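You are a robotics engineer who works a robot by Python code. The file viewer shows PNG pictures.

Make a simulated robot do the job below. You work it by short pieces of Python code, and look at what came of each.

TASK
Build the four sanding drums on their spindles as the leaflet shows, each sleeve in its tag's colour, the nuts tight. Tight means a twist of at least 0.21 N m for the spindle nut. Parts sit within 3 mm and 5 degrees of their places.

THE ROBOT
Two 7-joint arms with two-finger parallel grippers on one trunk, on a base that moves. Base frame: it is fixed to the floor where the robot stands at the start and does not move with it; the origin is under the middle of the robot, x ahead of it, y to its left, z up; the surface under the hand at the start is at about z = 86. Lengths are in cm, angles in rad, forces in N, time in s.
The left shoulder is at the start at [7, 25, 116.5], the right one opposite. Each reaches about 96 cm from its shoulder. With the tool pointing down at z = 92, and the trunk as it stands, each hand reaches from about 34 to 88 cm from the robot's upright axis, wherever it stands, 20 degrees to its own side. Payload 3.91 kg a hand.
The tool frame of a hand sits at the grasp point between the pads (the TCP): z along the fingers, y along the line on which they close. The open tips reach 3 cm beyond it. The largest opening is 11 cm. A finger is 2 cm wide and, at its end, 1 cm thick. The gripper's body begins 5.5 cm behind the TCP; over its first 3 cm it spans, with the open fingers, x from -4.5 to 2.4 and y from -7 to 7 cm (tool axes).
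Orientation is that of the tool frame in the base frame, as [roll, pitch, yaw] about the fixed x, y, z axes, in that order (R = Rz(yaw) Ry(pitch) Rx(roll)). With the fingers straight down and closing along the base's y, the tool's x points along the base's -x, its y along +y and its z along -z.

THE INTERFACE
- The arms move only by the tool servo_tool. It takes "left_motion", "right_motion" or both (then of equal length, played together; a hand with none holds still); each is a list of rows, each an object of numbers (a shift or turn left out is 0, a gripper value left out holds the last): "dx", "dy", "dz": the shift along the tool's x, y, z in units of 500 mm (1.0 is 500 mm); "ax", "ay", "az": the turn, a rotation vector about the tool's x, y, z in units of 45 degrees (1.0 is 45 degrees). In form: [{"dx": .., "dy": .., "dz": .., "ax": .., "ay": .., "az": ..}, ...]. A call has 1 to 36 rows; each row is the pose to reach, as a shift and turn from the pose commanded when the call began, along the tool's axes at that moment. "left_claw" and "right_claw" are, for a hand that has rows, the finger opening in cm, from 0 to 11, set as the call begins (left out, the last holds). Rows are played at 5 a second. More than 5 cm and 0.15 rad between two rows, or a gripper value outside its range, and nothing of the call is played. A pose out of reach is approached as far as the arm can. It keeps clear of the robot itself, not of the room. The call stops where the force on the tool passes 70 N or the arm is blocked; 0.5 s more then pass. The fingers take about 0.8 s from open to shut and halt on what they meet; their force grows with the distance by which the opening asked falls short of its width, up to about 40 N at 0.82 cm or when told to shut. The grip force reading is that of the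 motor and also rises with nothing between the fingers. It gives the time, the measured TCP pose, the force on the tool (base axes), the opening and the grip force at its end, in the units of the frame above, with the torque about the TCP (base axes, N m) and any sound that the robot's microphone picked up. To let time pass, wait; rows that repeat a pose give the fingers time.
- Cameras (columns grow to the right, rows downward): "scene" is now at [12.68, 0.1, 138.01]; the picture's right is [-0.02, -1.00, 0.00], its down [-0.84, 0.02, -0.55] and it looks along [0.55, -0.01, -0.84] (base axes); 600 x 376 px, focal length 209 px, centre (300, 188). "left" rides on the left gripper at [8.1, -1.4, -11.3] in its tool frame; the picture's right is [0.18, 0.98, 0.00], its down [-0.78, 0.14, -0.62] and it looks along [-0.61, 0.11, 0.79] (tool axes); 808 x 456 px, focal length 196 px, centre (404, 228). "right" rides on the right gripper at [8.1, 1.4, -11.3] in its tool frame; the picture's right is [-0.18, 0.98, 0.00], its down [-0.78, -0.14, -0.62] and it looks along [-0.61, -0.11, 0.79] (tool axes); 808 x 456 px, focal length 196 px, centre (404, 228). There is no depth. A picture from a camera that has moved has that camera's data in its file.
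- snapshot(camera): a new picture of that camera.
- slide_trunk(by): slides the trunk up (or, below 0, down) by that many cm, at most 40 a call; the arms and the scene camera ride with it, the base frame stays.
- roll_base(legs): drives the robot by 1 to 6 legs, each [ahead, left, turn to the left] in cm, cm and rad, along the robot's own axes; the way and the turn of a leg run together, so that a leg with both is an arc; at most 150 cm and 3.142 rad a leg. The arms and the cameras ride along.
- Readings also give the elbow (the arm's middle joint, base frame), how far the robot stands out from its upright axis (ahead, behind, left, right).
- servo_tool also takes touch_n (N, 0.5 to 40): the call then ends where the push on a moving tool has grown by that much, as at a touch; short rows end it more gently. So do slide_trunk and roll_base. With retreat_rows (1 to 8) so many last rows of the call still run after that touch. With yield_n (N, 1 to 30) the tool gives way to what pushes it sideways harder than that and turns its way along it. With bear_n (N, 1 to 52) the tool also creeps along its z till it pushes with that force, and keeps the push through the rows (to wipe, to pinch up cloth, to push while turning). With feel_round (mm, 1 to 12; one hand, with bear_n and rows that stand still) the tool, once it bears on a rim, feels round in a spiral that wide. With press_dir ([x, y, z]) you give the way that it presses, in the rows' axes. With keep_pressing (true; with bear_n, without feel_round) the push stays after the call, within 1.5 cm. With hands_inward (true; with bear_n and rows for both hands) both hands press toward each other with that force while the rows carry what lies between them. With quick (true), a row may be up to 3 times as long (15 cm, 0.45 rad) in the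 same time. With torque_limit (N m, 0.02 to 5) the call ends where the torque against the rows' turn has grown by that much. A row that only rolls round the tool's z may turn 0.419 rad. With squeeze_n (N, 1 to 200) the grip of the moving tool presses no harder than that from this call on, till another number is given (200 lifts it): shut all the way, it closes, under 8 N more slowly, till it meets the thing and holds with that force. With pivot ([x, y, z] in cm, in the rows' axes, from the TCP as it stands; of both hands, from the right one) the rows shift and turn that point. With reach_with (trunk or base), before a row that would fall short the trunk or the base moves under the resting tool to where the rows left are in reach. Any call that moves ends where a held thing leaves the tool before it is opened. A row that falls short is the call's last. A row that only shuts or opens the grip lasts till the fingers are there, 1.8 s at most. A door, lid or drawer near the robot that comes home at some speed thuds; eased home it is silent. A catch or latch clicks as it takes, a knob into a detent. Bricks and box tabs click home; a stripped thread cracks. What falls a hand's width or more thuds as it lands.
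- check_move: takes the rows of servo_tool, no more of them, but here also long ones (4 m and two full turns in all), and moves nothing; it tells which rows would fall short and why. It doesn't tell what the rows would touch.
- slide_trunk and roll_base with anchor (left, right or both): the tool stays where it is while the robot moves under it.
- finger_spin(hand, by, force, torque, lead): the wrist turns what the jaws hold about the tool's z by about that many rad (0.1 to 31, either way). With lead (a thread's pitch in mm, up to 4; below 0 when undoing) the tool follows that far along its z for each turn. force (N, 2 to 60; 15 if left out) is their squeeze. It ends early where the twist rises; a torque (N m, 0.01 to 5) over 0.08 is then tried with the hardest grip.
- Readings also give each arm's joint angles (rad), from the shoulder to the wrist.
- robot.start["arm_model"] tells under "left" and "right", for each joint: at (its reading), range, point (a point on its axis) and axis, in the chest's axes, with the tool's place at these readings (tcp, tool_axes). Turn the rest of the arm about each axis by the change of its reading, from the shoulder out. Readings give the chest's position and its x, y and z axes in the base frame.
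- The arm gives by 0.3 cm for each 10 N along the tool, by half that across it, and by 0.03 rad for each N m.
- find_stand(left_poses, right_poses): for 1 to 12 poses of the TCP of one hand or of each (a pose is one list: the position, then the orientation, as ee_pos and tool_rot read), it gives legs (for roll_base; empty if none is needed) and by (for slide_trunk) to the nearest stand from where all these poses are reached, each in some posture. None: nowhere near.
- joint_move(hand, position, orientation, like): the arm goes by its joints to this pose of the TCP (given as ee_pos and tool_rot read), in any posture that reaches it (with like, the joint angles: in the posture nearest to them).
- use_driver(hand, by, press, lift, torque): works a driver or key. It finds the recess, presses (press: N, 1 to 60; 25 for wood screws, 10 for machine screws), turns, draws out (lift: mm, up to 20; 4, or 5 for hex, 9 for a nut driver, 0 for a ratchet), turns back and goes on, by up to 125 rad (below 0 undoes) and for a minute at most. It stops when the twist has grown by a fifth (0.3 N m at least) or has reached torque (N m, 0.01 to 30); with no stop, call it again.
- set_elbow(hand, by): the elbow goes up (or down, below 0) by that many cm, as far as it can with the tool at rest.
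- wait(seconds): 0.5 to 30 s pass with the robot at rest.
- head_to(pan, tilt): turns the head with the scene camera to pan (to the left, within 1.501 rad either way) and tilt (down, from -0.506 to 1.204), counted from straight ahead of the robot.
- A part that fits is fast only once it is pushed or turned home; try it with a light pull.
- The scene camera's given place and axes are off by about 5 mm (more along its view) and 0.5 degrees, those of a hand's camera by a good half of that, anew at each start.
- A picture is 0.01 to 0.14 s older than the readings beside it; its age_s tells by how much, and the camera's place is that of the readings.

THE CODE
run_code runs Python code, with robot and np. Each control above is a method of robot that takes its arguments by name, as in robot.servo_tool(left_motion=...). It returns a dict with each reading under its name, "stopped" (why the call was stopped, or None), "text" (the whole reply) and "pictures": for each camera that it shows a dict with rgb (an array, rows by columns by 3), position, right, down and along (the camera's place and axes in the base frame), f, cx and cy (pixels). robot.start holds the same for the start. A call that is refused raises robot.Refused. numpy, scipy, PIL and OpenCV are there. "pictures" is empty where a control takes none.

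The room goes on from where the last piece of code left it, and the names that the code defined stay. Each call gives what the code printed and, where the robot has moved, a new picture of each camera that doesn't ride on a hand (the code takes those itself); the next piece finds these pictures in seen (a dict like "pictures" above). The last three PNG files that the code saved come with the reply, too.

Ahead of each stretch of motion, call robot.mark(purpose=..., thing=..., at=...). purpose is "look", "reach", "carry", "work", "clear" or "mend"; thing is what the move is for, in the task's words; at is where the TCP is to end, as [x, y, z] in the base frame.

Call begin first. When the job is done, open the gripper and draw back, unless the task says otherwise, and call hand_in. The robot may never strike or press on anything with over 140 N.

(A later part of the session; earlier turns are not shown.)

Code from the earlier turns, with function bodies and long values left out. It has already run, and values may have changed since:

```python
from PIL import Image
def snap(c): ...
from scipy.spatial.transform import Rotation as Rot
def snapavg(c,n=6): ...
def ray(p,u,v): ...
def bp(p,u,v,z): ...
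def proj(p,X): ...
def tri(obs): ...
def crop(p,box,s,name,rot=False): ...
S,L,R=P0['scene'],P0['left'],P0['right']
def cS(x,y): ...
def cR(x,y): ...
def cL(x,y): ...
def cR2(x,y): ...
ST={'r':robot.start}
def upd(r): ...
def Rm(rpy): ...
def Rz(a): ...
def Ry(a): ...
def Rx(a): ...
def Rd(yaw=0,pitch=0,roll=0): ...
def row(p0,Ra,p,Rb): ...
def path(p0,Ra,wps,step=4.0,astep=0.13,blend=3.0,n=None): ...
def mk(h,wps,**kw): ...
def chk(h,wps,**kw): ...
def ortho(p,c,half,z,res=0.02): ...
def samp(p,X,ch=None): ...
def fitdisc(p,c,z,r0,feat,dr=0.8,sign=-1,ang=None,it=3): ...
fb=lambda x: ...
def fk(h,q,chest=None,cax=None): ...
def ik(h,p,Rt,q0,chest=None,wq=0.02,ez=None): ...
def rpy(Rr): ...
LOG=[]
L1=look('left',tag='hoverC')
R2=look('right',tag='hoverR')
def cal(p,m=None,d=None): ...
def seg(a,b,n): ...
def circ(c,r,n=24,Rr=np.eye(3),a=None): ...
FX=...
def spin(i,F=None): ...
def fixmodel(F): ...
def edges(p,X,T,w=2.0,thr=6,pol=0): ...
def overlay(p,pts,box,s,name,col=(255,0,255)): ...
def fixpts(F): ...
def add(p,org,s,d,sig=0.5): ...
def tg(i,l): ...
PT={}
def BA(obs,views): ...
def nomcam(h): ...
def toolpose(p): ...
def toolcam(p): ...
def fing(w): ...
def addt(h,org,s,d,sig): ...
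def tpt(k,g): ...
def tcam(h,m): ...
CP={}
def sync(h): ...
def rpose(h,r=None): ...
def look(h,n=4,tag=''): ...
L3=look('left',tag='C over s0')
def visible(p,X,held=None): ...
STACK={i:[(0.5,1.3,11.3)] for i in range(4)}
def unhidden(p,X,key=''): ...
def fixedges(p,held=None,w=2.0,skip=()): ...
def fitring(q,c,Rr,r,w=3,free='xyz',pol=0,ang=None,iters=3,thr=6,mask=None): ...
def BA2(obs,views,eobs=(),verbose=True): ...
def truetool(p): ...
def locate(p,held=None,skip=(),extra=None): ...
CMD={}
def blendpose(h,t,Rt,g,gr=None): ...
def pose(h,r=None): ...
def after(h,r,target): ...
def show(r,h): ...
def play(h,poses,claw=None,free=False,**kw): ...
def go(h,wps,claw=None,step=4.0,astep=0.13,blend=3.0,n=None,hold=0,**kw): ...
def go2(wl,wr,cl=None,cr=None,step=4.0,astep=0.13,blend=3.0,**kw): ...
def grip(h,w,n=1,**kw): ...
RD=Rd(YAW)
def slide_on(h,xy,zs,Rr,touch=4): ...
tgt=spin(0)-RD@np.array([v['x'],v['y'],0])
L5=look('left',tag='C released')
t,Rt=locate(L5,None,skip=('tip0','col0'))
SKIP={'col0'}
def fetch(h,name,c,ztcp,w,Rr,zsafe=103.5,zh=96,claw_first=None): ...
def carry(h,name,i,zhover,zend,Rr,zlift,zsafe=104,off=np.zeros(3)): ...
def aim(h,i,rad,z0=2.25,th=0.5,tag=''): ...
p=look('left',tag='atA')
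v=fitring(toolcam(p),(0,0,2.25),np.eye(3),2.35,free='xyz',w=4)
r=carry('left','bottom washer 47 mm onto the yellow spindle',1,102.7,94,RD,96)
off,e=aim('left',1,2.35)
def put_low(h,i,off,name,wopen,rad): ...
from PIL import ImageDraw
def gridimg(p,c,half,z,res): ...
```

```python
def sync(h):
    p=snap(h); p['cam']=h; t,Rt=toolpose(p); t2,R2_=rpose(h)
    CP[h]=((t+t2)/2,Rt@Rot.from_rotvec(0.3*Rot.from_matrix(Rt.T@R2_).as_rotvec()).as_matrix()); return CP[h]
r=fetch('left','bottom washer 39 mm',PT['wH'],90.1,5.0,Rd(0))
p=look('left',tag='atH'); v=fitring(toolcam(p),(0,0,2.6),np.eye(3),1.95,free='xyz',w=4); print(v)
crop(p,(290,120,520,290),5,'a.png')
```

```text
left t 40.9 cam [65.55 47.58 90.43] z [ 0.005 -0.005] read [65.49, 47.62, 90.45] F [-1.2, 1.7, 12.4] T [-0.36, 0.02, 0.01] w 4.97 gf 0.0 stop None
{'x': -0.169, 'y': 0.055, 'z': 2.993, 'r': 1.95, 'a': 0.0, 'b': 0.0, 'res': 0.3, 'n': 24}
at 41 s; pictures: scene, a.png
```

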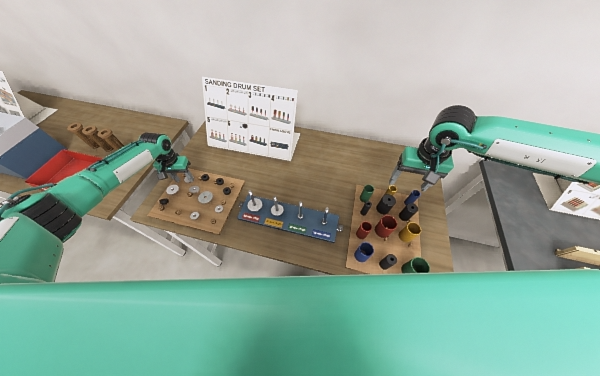

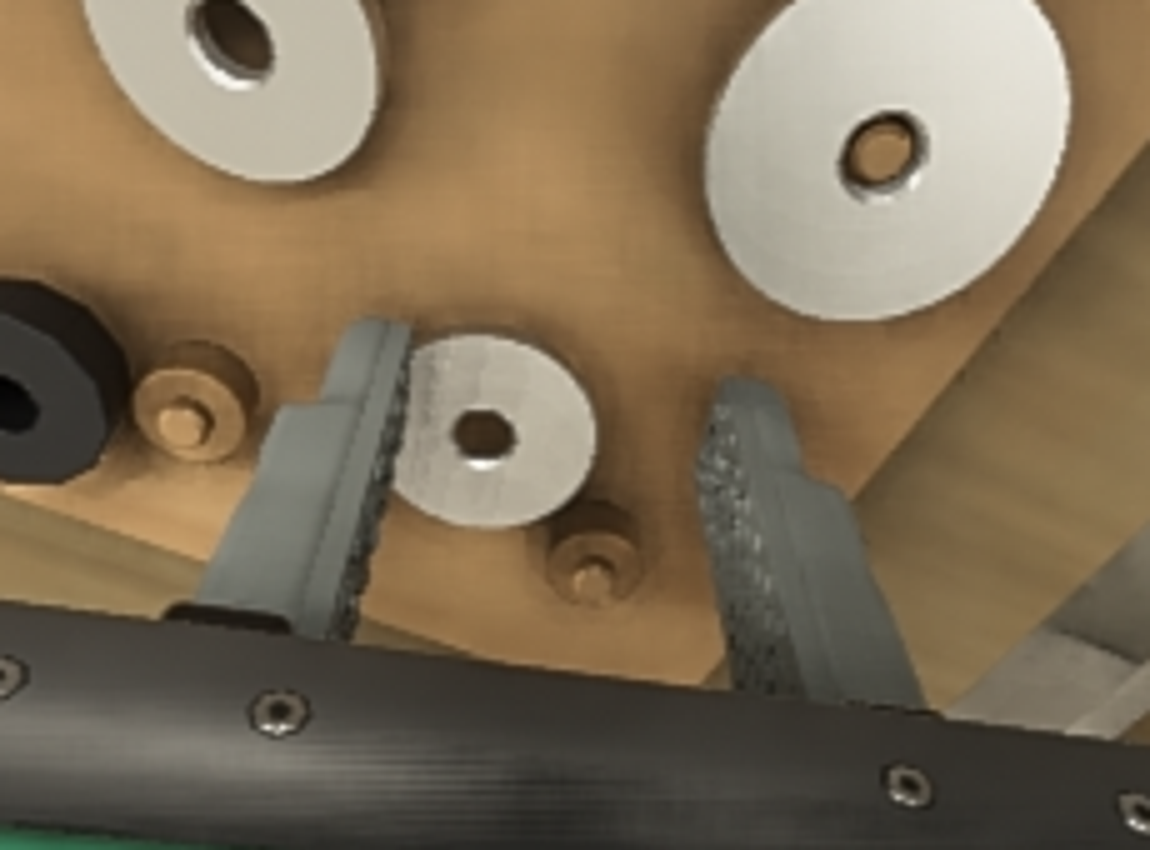

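```python
q=cal(p)
print(p['tcp'],rpy(p['R']), ST['r']['left_joint angles'], CMD['left'])
print('G',fitring(q,PT['wG'],np.eye(3),2.35,free='xyz',w=5),PT['wG'])
c=bp(q,290+484/5,120+433/5,87.5); print(c)
print('H',fitring(q,c,np.eye(3),1.95,free='xyzab',w=3,mask=lambda X:visible(p,X)),PT['wH'])
print('peg',bp(q,290+595/5,120+567/5,87.9), bp(cal(L3,d=L3['d']),*proj(cal(L3,d=L3['d']),[68.7,48.5,88]),87.9))
Image.fromarray(np.hstack([gridimg(q,(64,46),7,87.5,0.02),gridimg(cal(L1,d=L1['d']),(64,46),7,87.5,0.02)])).save('b.png')
```

```text
[65.60610443 47.54768837 90.41524777] [-3.1368721483724458, 0.005133549690323758, -3.1402385462376485] [0.887, 0.777, -1.155, 0.986, 1.223, -1.23, 0.168] (array([65.50231431, 47.40876439, 90.18315597]), array([[-0.99999938, -0.00028168,  0.00107961],
       [-0.00028282,  0.9999994 , -0.0010555 ],
       [-0.00107931, -0.00105581, -0.99999886]]))
G {'x': 60.64, 'y': 51.022, 'z': 88.371, 'r': 2.35, 'a': 0.0, 'b': 0.0, 'res': 0.08, 'n': 72} [60.61093789 51.06476453 88.43322211]
[66.42145324 46.33975899 87.5       ]
H {'x': 66.597, 'y': 46.337, 'z': 87.401, 'r': 1.95, 'a': 0.008, 'b': 0.004, 'res': 0.09, 'n': 49} [65.48706834 47.35040446 87.42193893]
peg [68.67196542 48.71536645 87.9       ] [68.79162712 48.61945533 87.9       ]
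at 41 s; pictures: b.png
```

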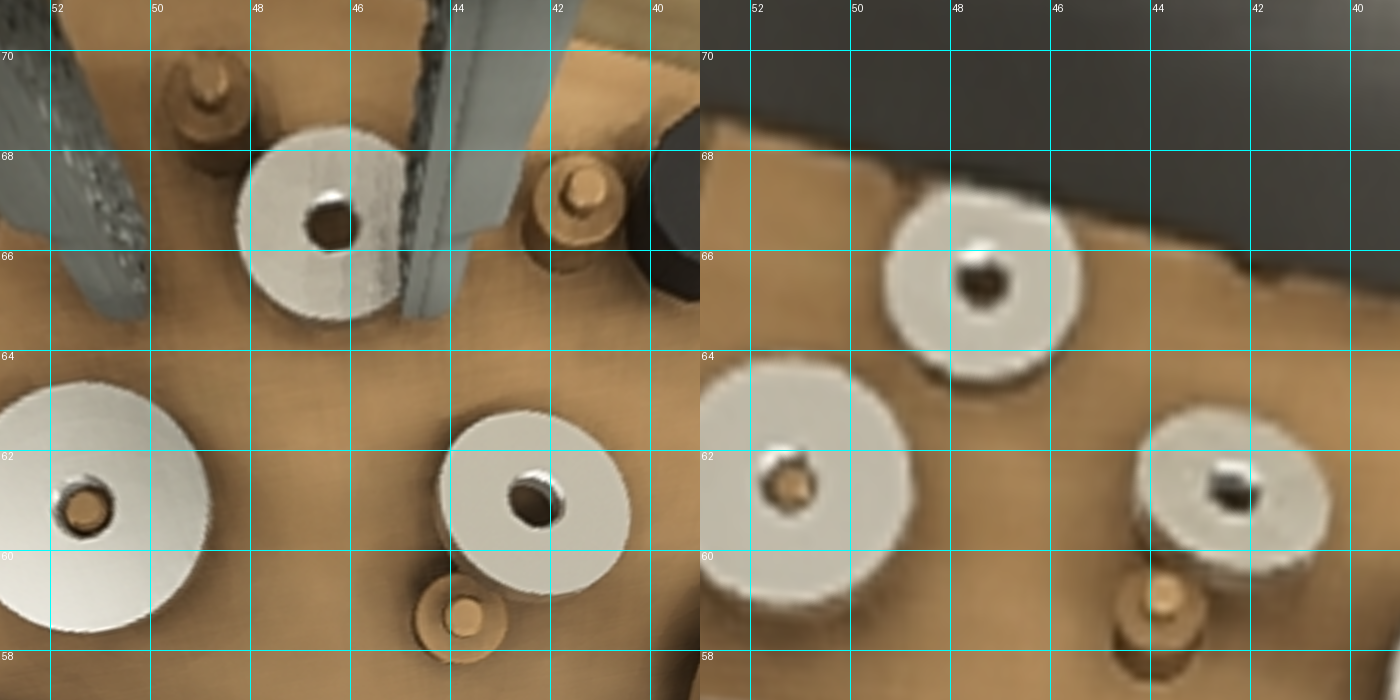

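```python
for pp in LOG[-5:]:
    print(pp['tag'],pp['cam'],pp.get('tcp'))
a=[gridimg(cal(pp,d=pp.get('d')),(64,46),7,87.5,0.03) for pp in (LOG[-3],LOG[-2],LOG[-1])]
Image.fromarray(np.hstack(a)).save('b.png')
```

```text
C released left [52.21209298 16.25188583 94.06833445]
atA left [46.16673086 31.63506657 90.68691112]
 left [ 49.86812107   7.34997897 102.65557886]
released left [49.81914801  7.34924068 94.13653686]
atH left [65.60610443 47.54768837 90.41524777]
at 41 s; pictures: b.png
```

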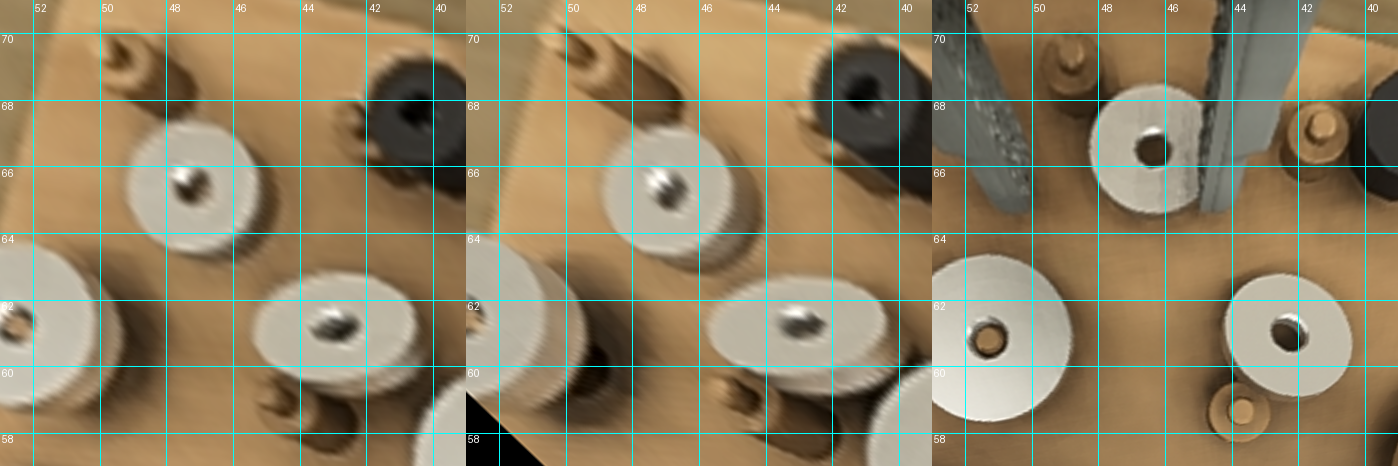

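```python
robot.mark(purpose='mend',thing='bottom washer 39 mm (nudged on the tray)',at=[66.6,46.34,90.0])
p0,_=pose('left')
r=go('left',[((p0[0],p0[1],92.2),Rd(0)),((66.55,46.36,92.6),Rd(35))],claw=5.3,step=1.5,blend=0.6)
p=look('left',tag='aboveH'); 
def seepart(h,p,c,rad,w=5,free='xyz',**kw):
    "part's top circle in the commanded frame, from its place relative to the hand"
    t,Rt=pose(h); tc=toolcam(p); c0=Rt.T@(np.array(c)-t)
    v=fitring(tc,c0,Rt.T,rad,free=free,w=w,mask=lambda X:visible(dict(p,tcp=np.zeros(3),R=np.eye(3)),X),**kw)
    c1=np.array([v['x'],v['y'],v['z']]); X=t+Rt@c1; print('seen',v,'->',X.round(2))
    overlay(tc,[circ(c1,v['r'],36,Rt.T)[0]],(290,100,520,290),4,'a.png'); return X
X=seepart('left',p,(66.6,46.34,87.42),1.95)
```

```text
left t 43.4 cam [66.53 46.39 92.44] z [-0.003 -0.002] read [66.48, 46.39, 92.49] F [0.7, 0.0, 0.1] T [-0.01, -0.03, 0.02] w 5.28 gf 0.0 stop None
seen {'x': -0.467, 'y': -0.042, 'z': 5.384, 'r': 1.95, 'a': 0.0, 'b': 0.0, 'res': 0.64, 'n': 30} -> [66.95 46.6  87.18]
at 43 s; pictures: scene, a.png
```

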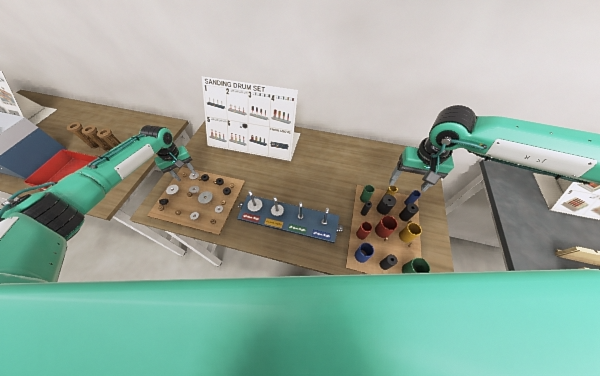

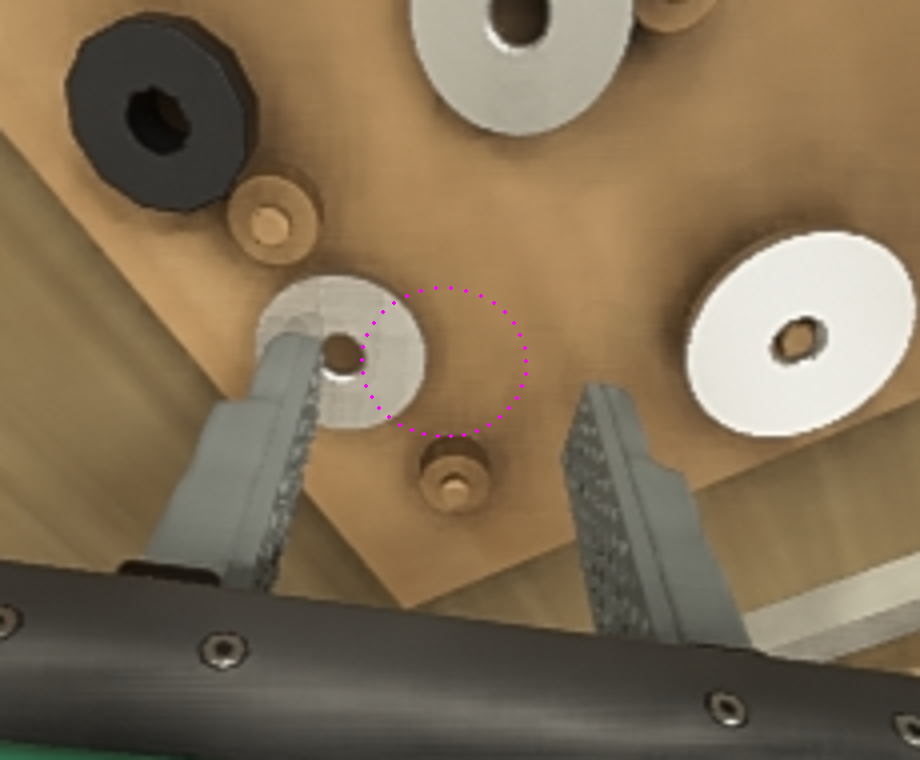

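```python
q=cal(p); c=bp(q,290+341/4,100+354/4,87.42); print(c)
X=seepart('left',p,c,1.95,free='xyzab')
X=seepart('left',p,c,1.95,free='xyz')
p2=look('left',tag='aboveH2'); X2=seepart('left',p2,X,1.95,free='xyz')
crop(p2,(320,130,430,240),10,'a.png')
Image.fromarray(gridimg(q,(66,44),7,87.42,0.015)).save('b.png')
print(ST['r']['text'])
```

```text
[68.25538415 44.55967025 87.42      ]
seen {'x': -0.513, 'y': -2.453, 'z': 5.134, 'r': 1.95, 'a': -0.007, 'b': -0.002, 'res': 0.09, 'n': 48} -> [68.37 44.65 87.43]
seen {'x': -0.504, 'y': -2.454, 'z': 5.113, 'r': 1.95, 'a': 0.0, 'b': 0.0, 'res': 0.08, 'n': 48} -> [68.36 44.64 87.45]
seen {'x': -0.502, 'y': -2.454, 'z': 5.107, 'r': 1.95, 'a': 0.0, 'b': 0.0, 'res': 0.1, 'n': 48} -> [68.36 44.64 87.45]
time: 43.4
left_ee_pos: [66.48, 46.39, 92.49]
left_tool_rot: [3.142, -0.002, -2.534]
left_contact_force: [0.7, 0.0, 0.1]
left_torque: [-0.01, -0.03, 0.02]
left_grip_width: 5.28
left_gripper_force: 0.0
left_joint angles: [0.883, 0.764, -1.082, 1.023, 1.169, -1.307, 0.799]
left_elbow: [31.05, 51.1, 122.04]
right_ee_pos: [46.71, -33.01, 111.97]
right_tool_rot: [3.141, -0.001, 2.878]
right_contact_force: [0.5, 0.6, 0.0]
right_torque: [0.01, -0.01, 0.0]
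right_grip_width: 8.0
right_gripper_force: 0.0
right_joint angles: [1.419, 1.192, -1.665, 2.121, -1.747, 1.396, -1.932]
right_elbow: [23.43, -61.44, 137.92]
left joints allow a turn about the tool's z of: [3.84, -2.269]
trunk travel left (down, up): [-84.0, 10.0]
robot x, y, heading: [-0.01, 0.14, -0.003]
stands out: [71.7, 29.0, 59.5, 68.9]
chest position: [0.52, 0.09, 140.55]
chest axes: [[1.0, 0.0, -0.0036], [0.0, 1.0, 0.0], [0.0036, 0.0, 1.0]]
head pan, tilt: [-0.023, 0.986]
at 43 s; pictures: a.png, b.png
```

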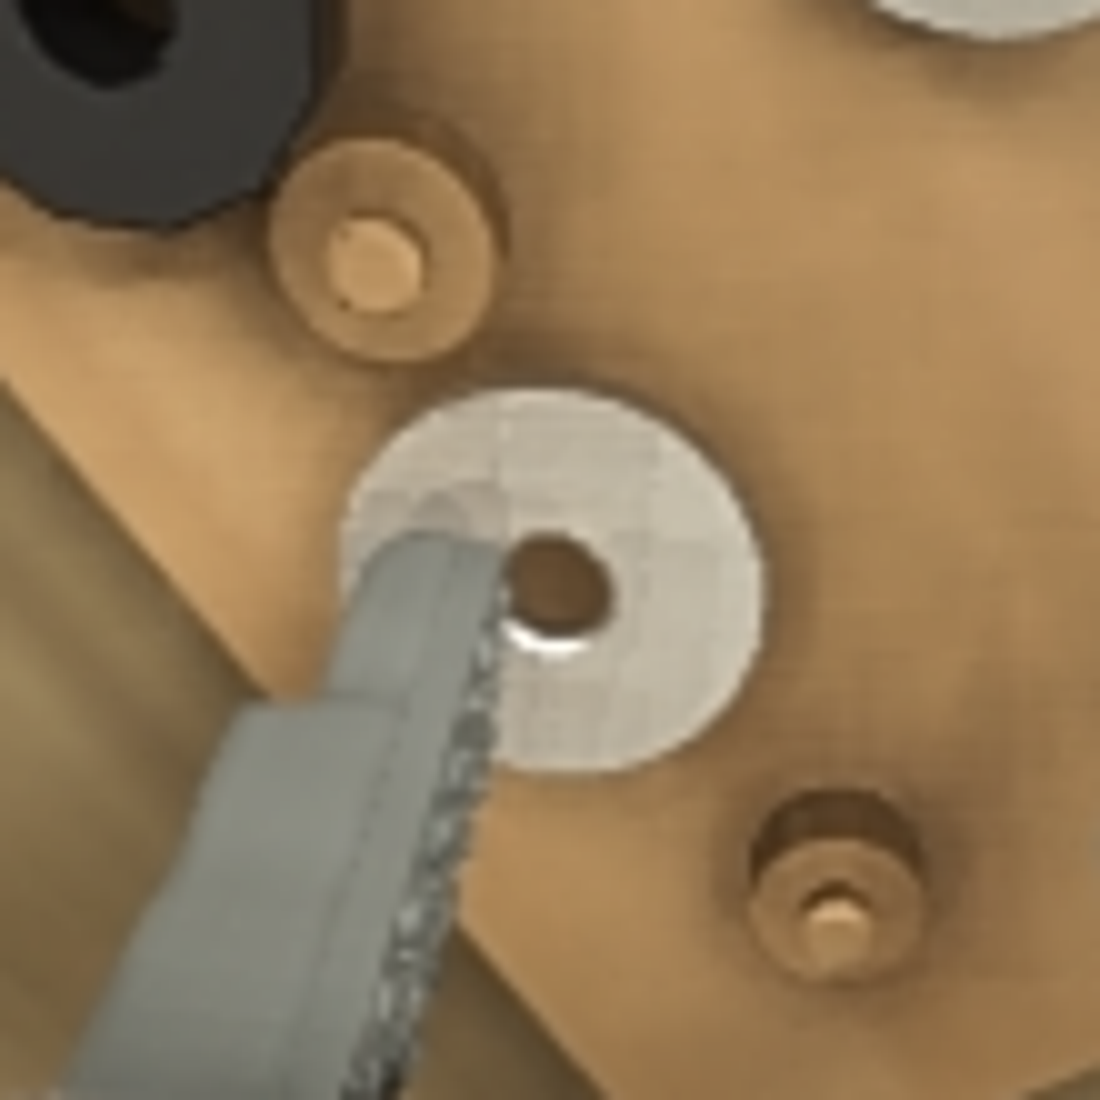

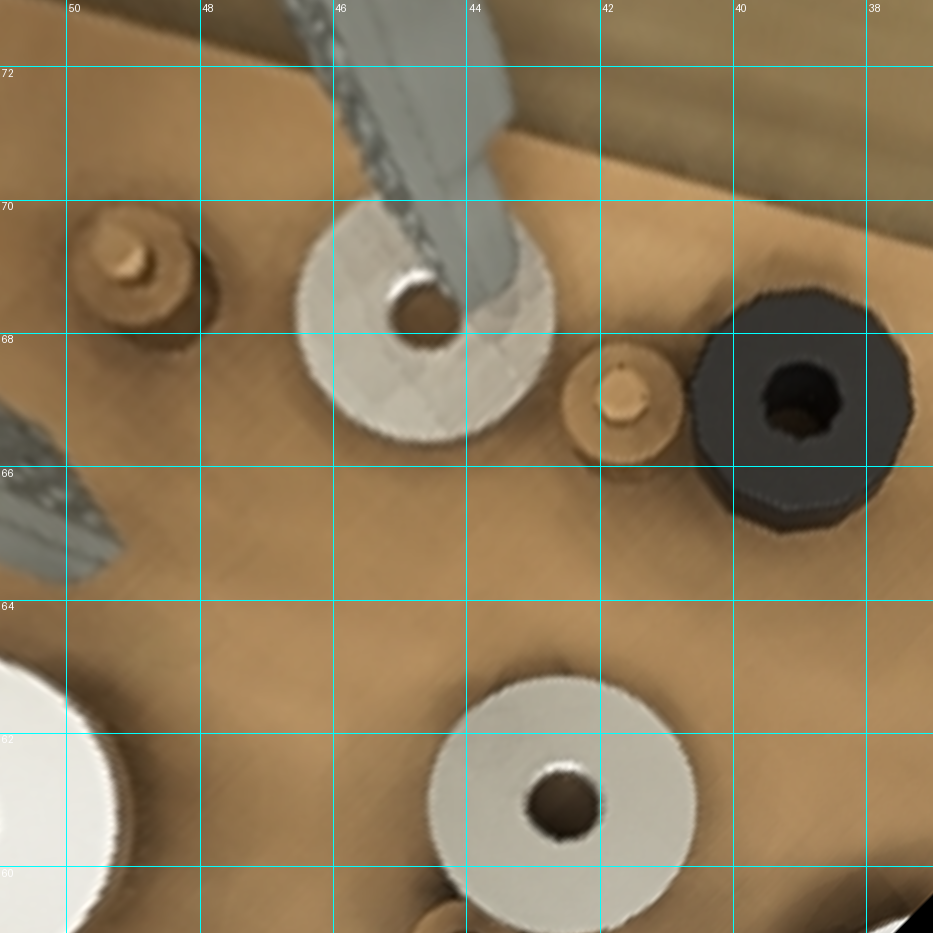

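```python
robot.mark(purpose='mend',thing='bottom washer 39 mm (nudged on the tray)',at=[68.36,44.64,90.05])
r=go('left',[((68.36,44.64,92.2),Rd(40)),((68.36,44.64,90.05),Rd(40))],step=0.6,blend=0.3,touch_n=5)
p=look('left',tag='atH2'); X=seepart('left',p,(68.36,44.64,87.45),1.95)
```

```text
left t 45.8 cam [68.34 44.64 89.99] z [-0.002  0.002] read [68.32, 44.61, 90.05] F [-0.4, 0.3, 0.3] T [-0.02, 0.02, -0.02] w 5.28 gf 0.1 stop None
seen {'x': 0.06, 'y': 0.01, 'z': 2.591, 'r': 1.95, 'a': 0.0, 'b': 0.0, 'res': 0.09, 'n': 72} -> [68.3  44.61 87.44]
at 46 s; pictures: scene, a.png
```

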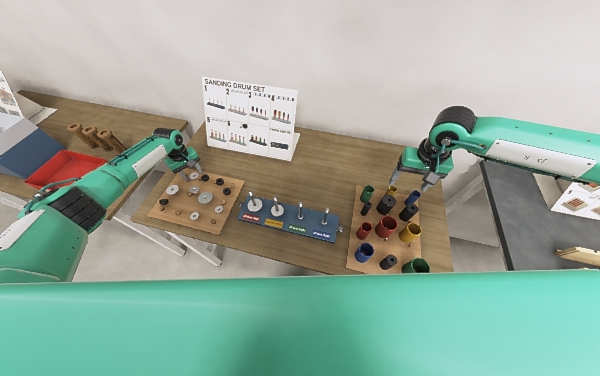

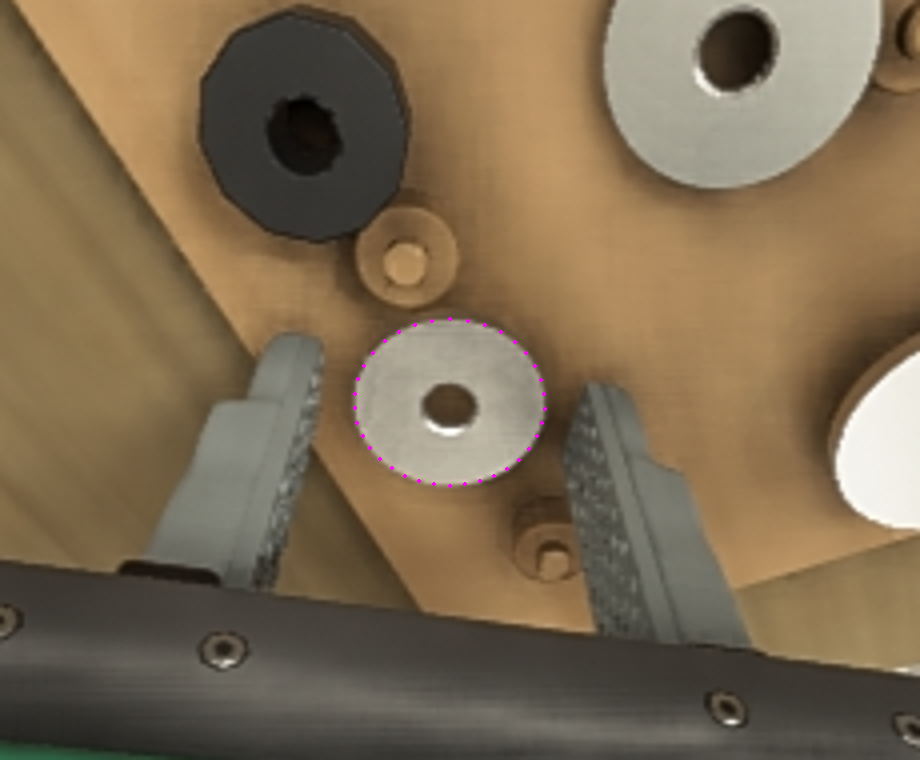

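```python
p0,Ra=pose('left')
r=play('left',[(p0-[0,0,0.08],Ra)],0)
assert 3.5<r['left_grip_width']<4.0
r=carry('left','bottom washer 39 mm onto the green spindle',2,103.0,94,RD,95,zsafe=104.5)
off,e=aim('left',2,1.95,z0=2.5,th=0.55)
```

```text
left t 47.0 cam [68.42 44.56 90.04] z [-0.     0.001] read [68.37, 44.56, 90.04] F [0.9, -0.3, 2.4] T [0.04, 0.0, 0.02] w 3.73 gf 27.5 stop None
left t 53.2 cam [ 47.41  -1.52 102.65] z [-0.001  0.003] read [47.41, -1.48, 102.62] F [-0.2, -0.2, 0.1] T [0.0, 0.0, 0.01] w 3.73 gf 28.1 stop None
locate n 247 med 0.164 d [ 0.0413  0.1499  0.0762  0.0014 -0.     -0.0016] tcp [ 47.56  -1.53 102.7 ] z [-0.0018  0.0019 -1.    ]
{'x': 0.067, 'y': 0.002, 'z': 2.595, 'r': 1.95, 'a': 0.0, 'b': 0.0, 'res': 0.07, 'n': 69} tilt 0.003 0.003
spindle - hole [-0.039  0.088 -0.623]
at 53 s; pictures: scene, a.png
```

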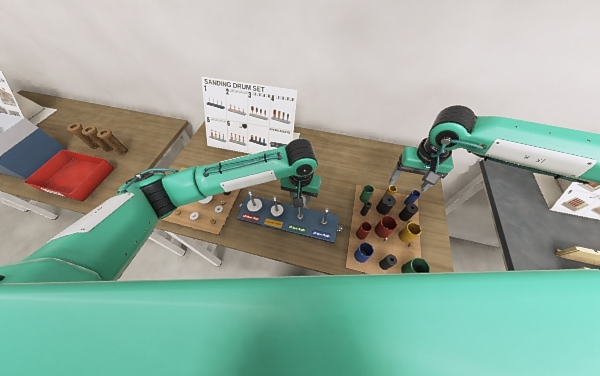

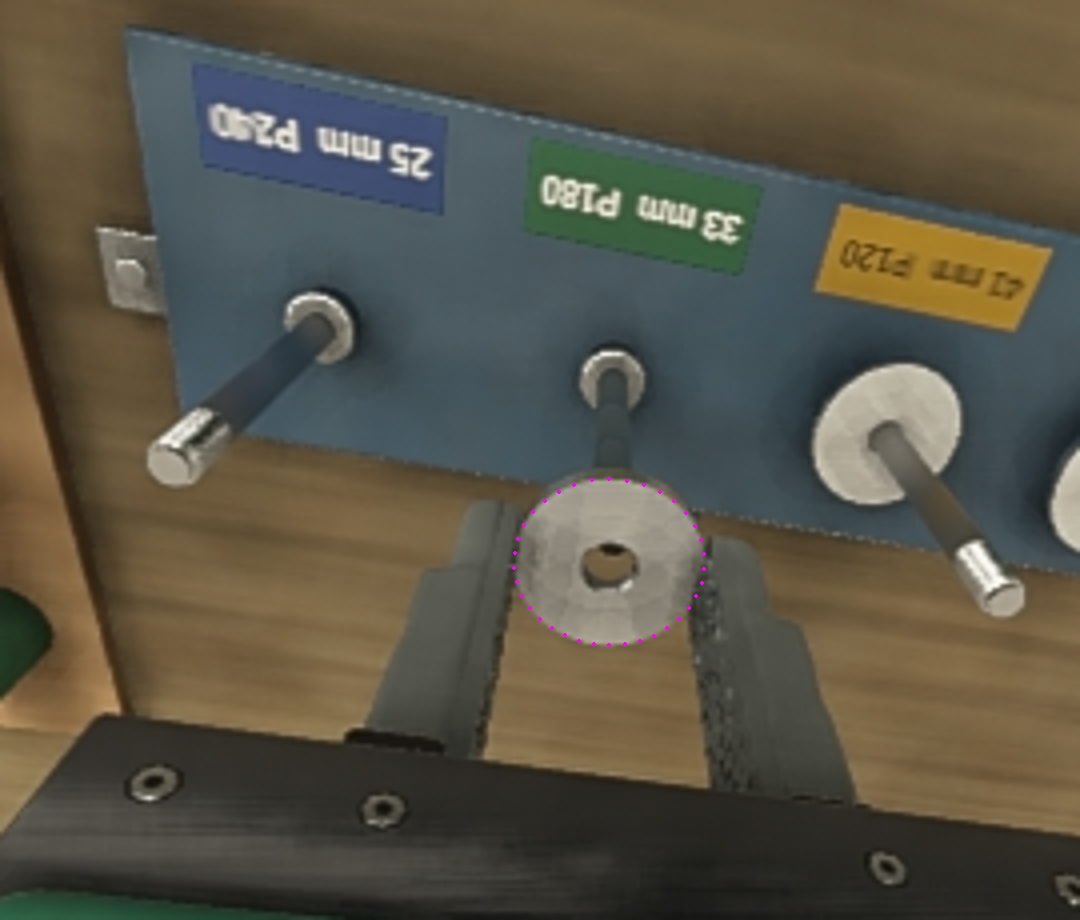

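```python
ok=put_low('left',2,off,'bottom washer 39 mm',4.9,1.95)
assert ok
def fetch(h,name,c,ztcp,w,Rr,zsafe=103.5,pre=2.6,lift=True):
    "to the pre-grasp point"
    p,Ra=pose(h); c=np.array(c[:2],float); d=c-p[:2]; u=d/np.linalg.norm(d)
    robot.mark(purpose='reach',thing=name,at=[c[0],c[1],ztcp])
    zt=ztcp+pre
    wps=[((p[0],p[1],zsafe+0.7),Ra),((*(c-u*min(7,np.linalg.norm(d)/3)),zsafe+0.7),Rr),((*c,min(zt+3.5,zsafe+0.7)),Rr),((*c,zt),Rr)]
    return go(h,wps,claw=w,step=3.2,blend=1.5)
def down_to(h,X,ztcp,Rr,touch=6,step=0.55):
    p,_=pose(h)
    return go(h,[((X[0],X[1],p[2]-0.8),Rr),((X[0],X[1],ztcp),Rr)],step=step,blend=0.3,touch_n=touch)
r=fetch('left','bottom washer 31 mm',PT['wD'],90.0,4.6,RD)
p=look('left',tag='aboveD'); X=seepart('left',p,PT['wD'],1.55)
```

```text
left t 57.4 cam [47.48 -1.39 93.99] z [-0.001  0.001] read [47.53, -1.36, 94.02] F [0.4, -0.4, 0.8] T [-0.02, 0.01, -0.01] w 3.68 gf 27.8 stop None
left t 58.0 cam [47.48 -1.39 94.02] z [-0.003  0.001] read [47.53, -1.36, 94.05] F [0.3, 0.0, 0.0] T [0.01, 0.03, 0.0] w 4.91 gf 0.0 stop None
locate n 202 med 0.188 d [-0.0144  0.1622 -0.0196 -0.0012  0.002   0.0016] tcp [47.56 -1.42 94.11] z [-0.0008  0.003  -1.    ]
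seated {'x': 47.382, 'y': -1.391, 'z': 89.143, 'r': 1.95, 'a': 0.003, 'b': 0.008, 'res': 0.09, 'n': 66} [47.45 -1.41 87.29]
left t 62.5 cam [51.65 30.55 92.78] z [0.005 0.001] read [51.67, 30.58, 92.77] F [-0.2, 0.1, -0.3] T [-0.01, -0.01, 0.0] w 4.6 gf 0.1 stop None
seen {'x': 0.103, 'y': -0.02, 'z': 5.326, 'r': 1.55, 'a': 0.0, 'b': 0.0, 'res': 0.09, 'n': 72} -> [51.57 30.6  87.32]
at 63 s; pictures: scene, a.png
```

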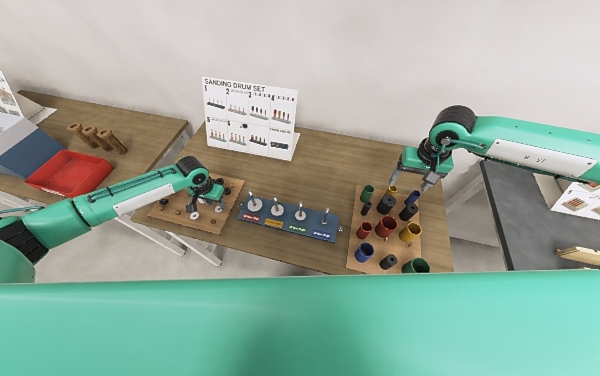

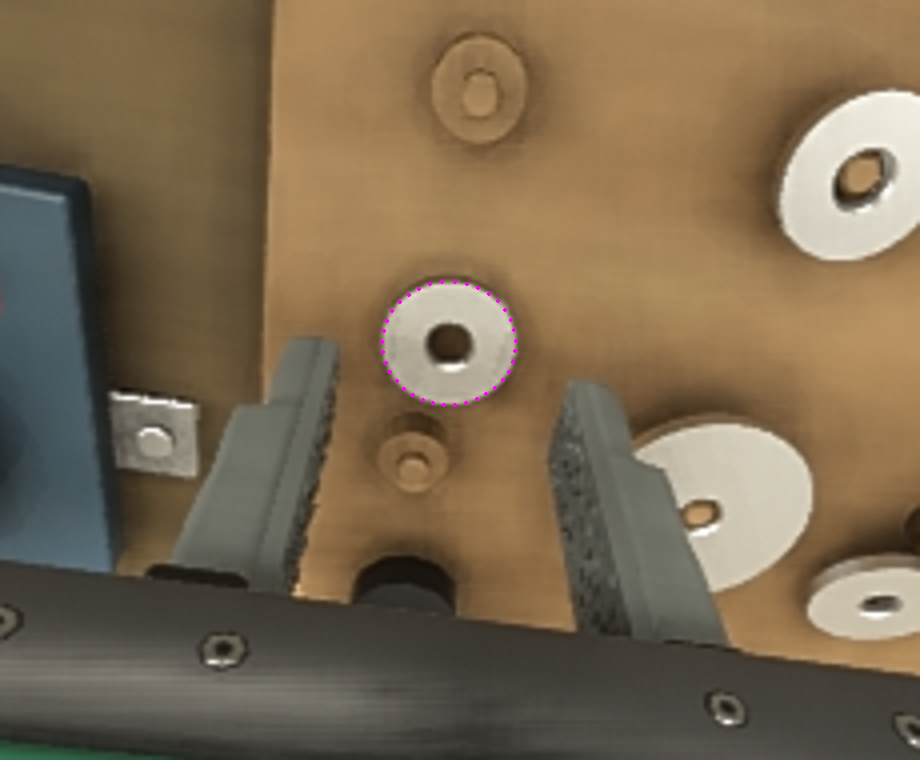

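```python
r=down_to('left',X,X[2]+2.6,RD,touch=5)
p=look('left',tag='atD'); v=fitring(toolcam(p),(0,0,2.6),np.eye(3),1.55,free='xyz',w=4); print(v)
assert abs(v['x'])<0.3 and abs(v['y'])<0.4 and 2.3<v['z']<2.7 and v['n']>55
r=grip('left',0)
assert 2.7<r['left_grip_width']<3.2
r=carry('left','bottom washer 31 mm onto the blue spindle',3,103.0,94,RD,96,zsafe=104.5)
off,e=aim('left',3,1.55,z0=2.55,th=0.55)
```

```text
left t 64.7 cam [51.41 30.72 89.9 ] z [0.004 0.001] read [51.39, 30.75, 89.97] F [-0.6, -0.2, 1.4] T [-0.01, 0.01, 0.01] w 4.6 gf 0.0 stop None
{'x': -0.054, 'y': -0.067, 'z': 2.513, 'r': 1.55, 'a': 0.0, 'b': 0.0, 'res': 0.05, 'n': 72}
left t 65.8 cam [51.42 30.68 89.94] z [ 0.001 -0.001] read [51.37, 30.73, 89.96] F [0.6, 0.5, 2.5] T [0.04, 0.0, 0.01] w 2.98 gf 28.2 stop None
left t 70.7 cam [ 45.01 -10.21 103.05] z [0.002 0.001] read [44.97, -10.17, 103.05] F [0.1, 0.9, -0.5] T [0.01, -0.01, 0.03] w 2.98 gf 27.7 stop None
locate n 236 med 0.164 d [ 0.0026  0.0763  0.0778  0.0003  0.0003 -0.0014] tcp [ 45.15 -10.25 103.03] z [ 0.0014  0.0011 -1.    ]
{'x': -0.131, 'y': 0.001, 'z': 2.622, 'r': 1.55, 'a': 0.0, 'b': 0.0, 'res': 0.07, 'n': 71} tilt 0.001 -0.02
spindle - hole [-0.318  0.009 -0.927]
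at 71 s; pictures: scene, a.png
```

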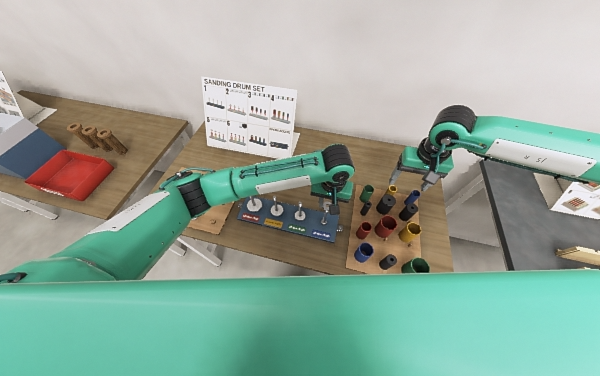

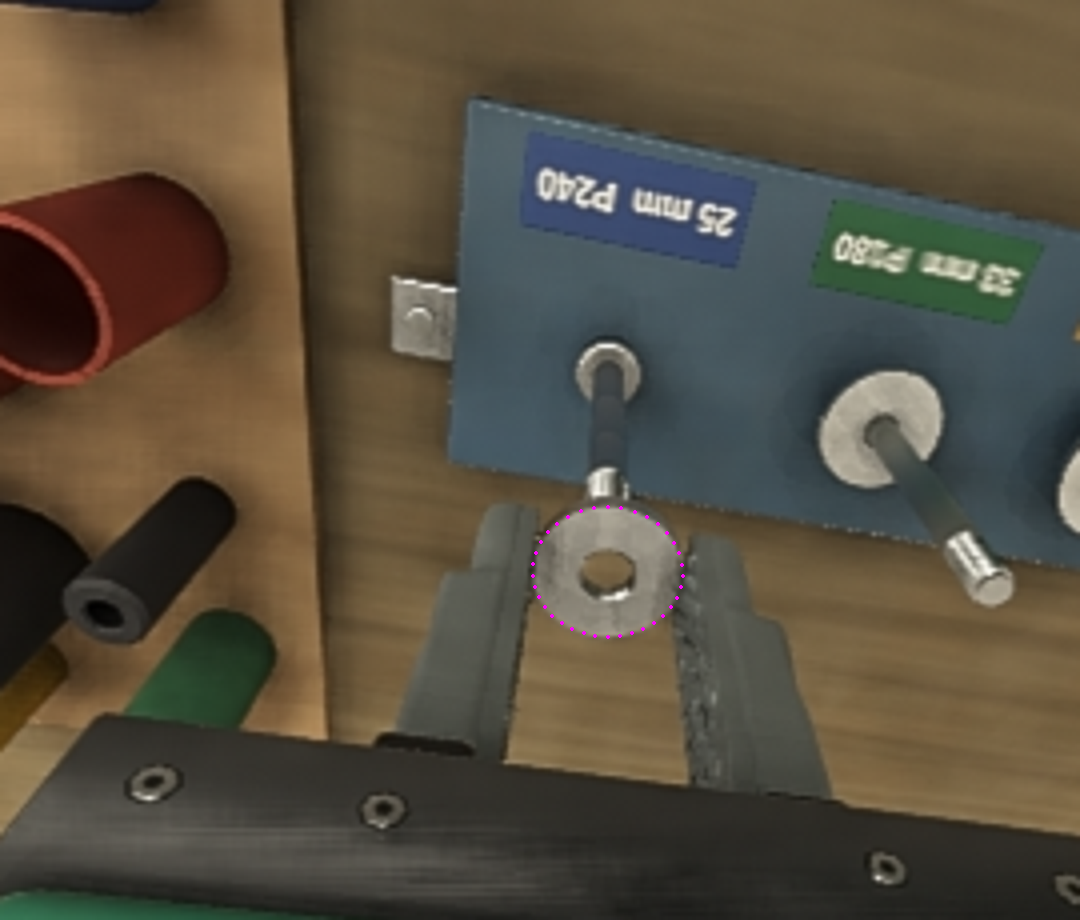

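```python
L6=LOG[-1]
ok=put_low('left',3,off,'bottom washer 31 mm',4.1,1.55)
q=cal(R2,d=R2['d']); qR=cal(R,d=R['d']); qL=cal(L6,d=L6['d'])
PT['blue_s']=bp(qR,35+764/5,40+971/5,94.4)
RAD={'drum_big':2.2,'drum_41':1.8,'drum33':1.4,'drum_small':1.0,'red_b':2.5,'yellow_b':2.05,'green_s':1.65,'blue_s':1.25,'red_s':1.65,'blue_b':2.05,'green_b':2.5,'yellow_s':1.25}
rings=[]
for k,r0 in RAD.items():
    o=[]
    for qq in (q,qR):
        uv=proj(qq,PT[k])
        if 10<uv[1]<260:
            v=fitring(qq,PT[k],np.eye(3),r0,free='xyr',w=3,thr=3); o.append((v['x'],v['y'],round(2*v['r'],2),v['res']))
            if qq is q: rings.append(circ((v['x'],v['y'],v['z']),v['r'],36)[0])
    print(k,PT[k].round(2),o)
overlay(q,rings,(290,0,490,230),6,'b.png')
```

```text
left t 75.1 cam [ 44.69 -10.21  93.97] z [0.001 0.001] read [44.61, -10.2, 93.99] F [0.9, -0.1, 0.1] T [0.01, -0.02, 0.01] w 2.98 gf 27.7 stop None
left t 75.7 cam [ 44.69 -10.22  93.98] z [0.001 0.001] read [44.61, -10.21, 94.01] F [-0.3, 0.7, -0.1] T [0.01, -0.01, 0.03] w 4.08 gf 0.1 stop None
locate n 191 med 0.196 d [-0.0206  0.0589 -0.0198 -0.0005  0.0011  0.0012] tcp [ 44.82 -10.24  94.01] z [ 0.0004  0.0028 -1.    ]
seated {'x': 44.875, 'y': -10.283, 'z': 89.16, 'r': 1.55, 'a': 0.001, 'b': 0.013, 'res': 0.09, 'n': 65} [ 44.96 -10.27  87.29]
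drum_big [ 50.27 -33.91  94.51] [(50.285, -33.913, 4.98, 0.11), (50.254, -33.779, 4.89, 0.27)]
drum_41 [ 46.86 -41.4   94.51] [(46.851, -41.31, 4.01, 0.1), (46.873, -41.137, 4.05, 0.11)]
drum33 [ 29.16 -29.37  94.53] [(29.237, -29.424, 2.95, 0.13)]
drum_small [ 48.7  -26.09  94.48] [(48.756, -26.106, 2.47, 0.09), (48.304, -25.898, 1.76, 0.19)]
red_b [ 41.31 -31.56  94.55] [(41.426, -31.657, 4.92, 0.09), (41.441, -31.59, 4.89, 0.13)]
yellow_b [ 39.04 -39.47  94.44] [(39.097, -39.513, 4.03, 0.1), (39.113, -39.545, 3.99, 0.18)]
green_s [ 55.38 -27.71  94.3 ] [(55.456, -27.647, 3.28, 0.1), (55.523, -27.889, 3.24, 0.1)]
blue_s [ 52.66 -44.52  94.4 ] [(52.943, -44.948, 2.57, 0.17), (52.995, -44.943, 2.35, 0.09)]
red_s [ 40.15 -23.55  94.53] [(40.188, -23.668, 3.26, 0.09), (40.183, -23.579, 3.16, 0.11)]
blue_b [ 32.38 -22.03  94.62] [(32.514, -22.055, 4.06, 0.11)]
green_b [ 26.86 -37.52  94.43] [(26.982, -37.597, 4.96, 0.1)]
yellow_s [ 55.15 -36.6   94.36] [(55.214, -36.677, 2.38, 0.01), (55.29, -36.775, 2.29, 0.11)]
at 76 s; pictures: scene, a.png, b.png
```

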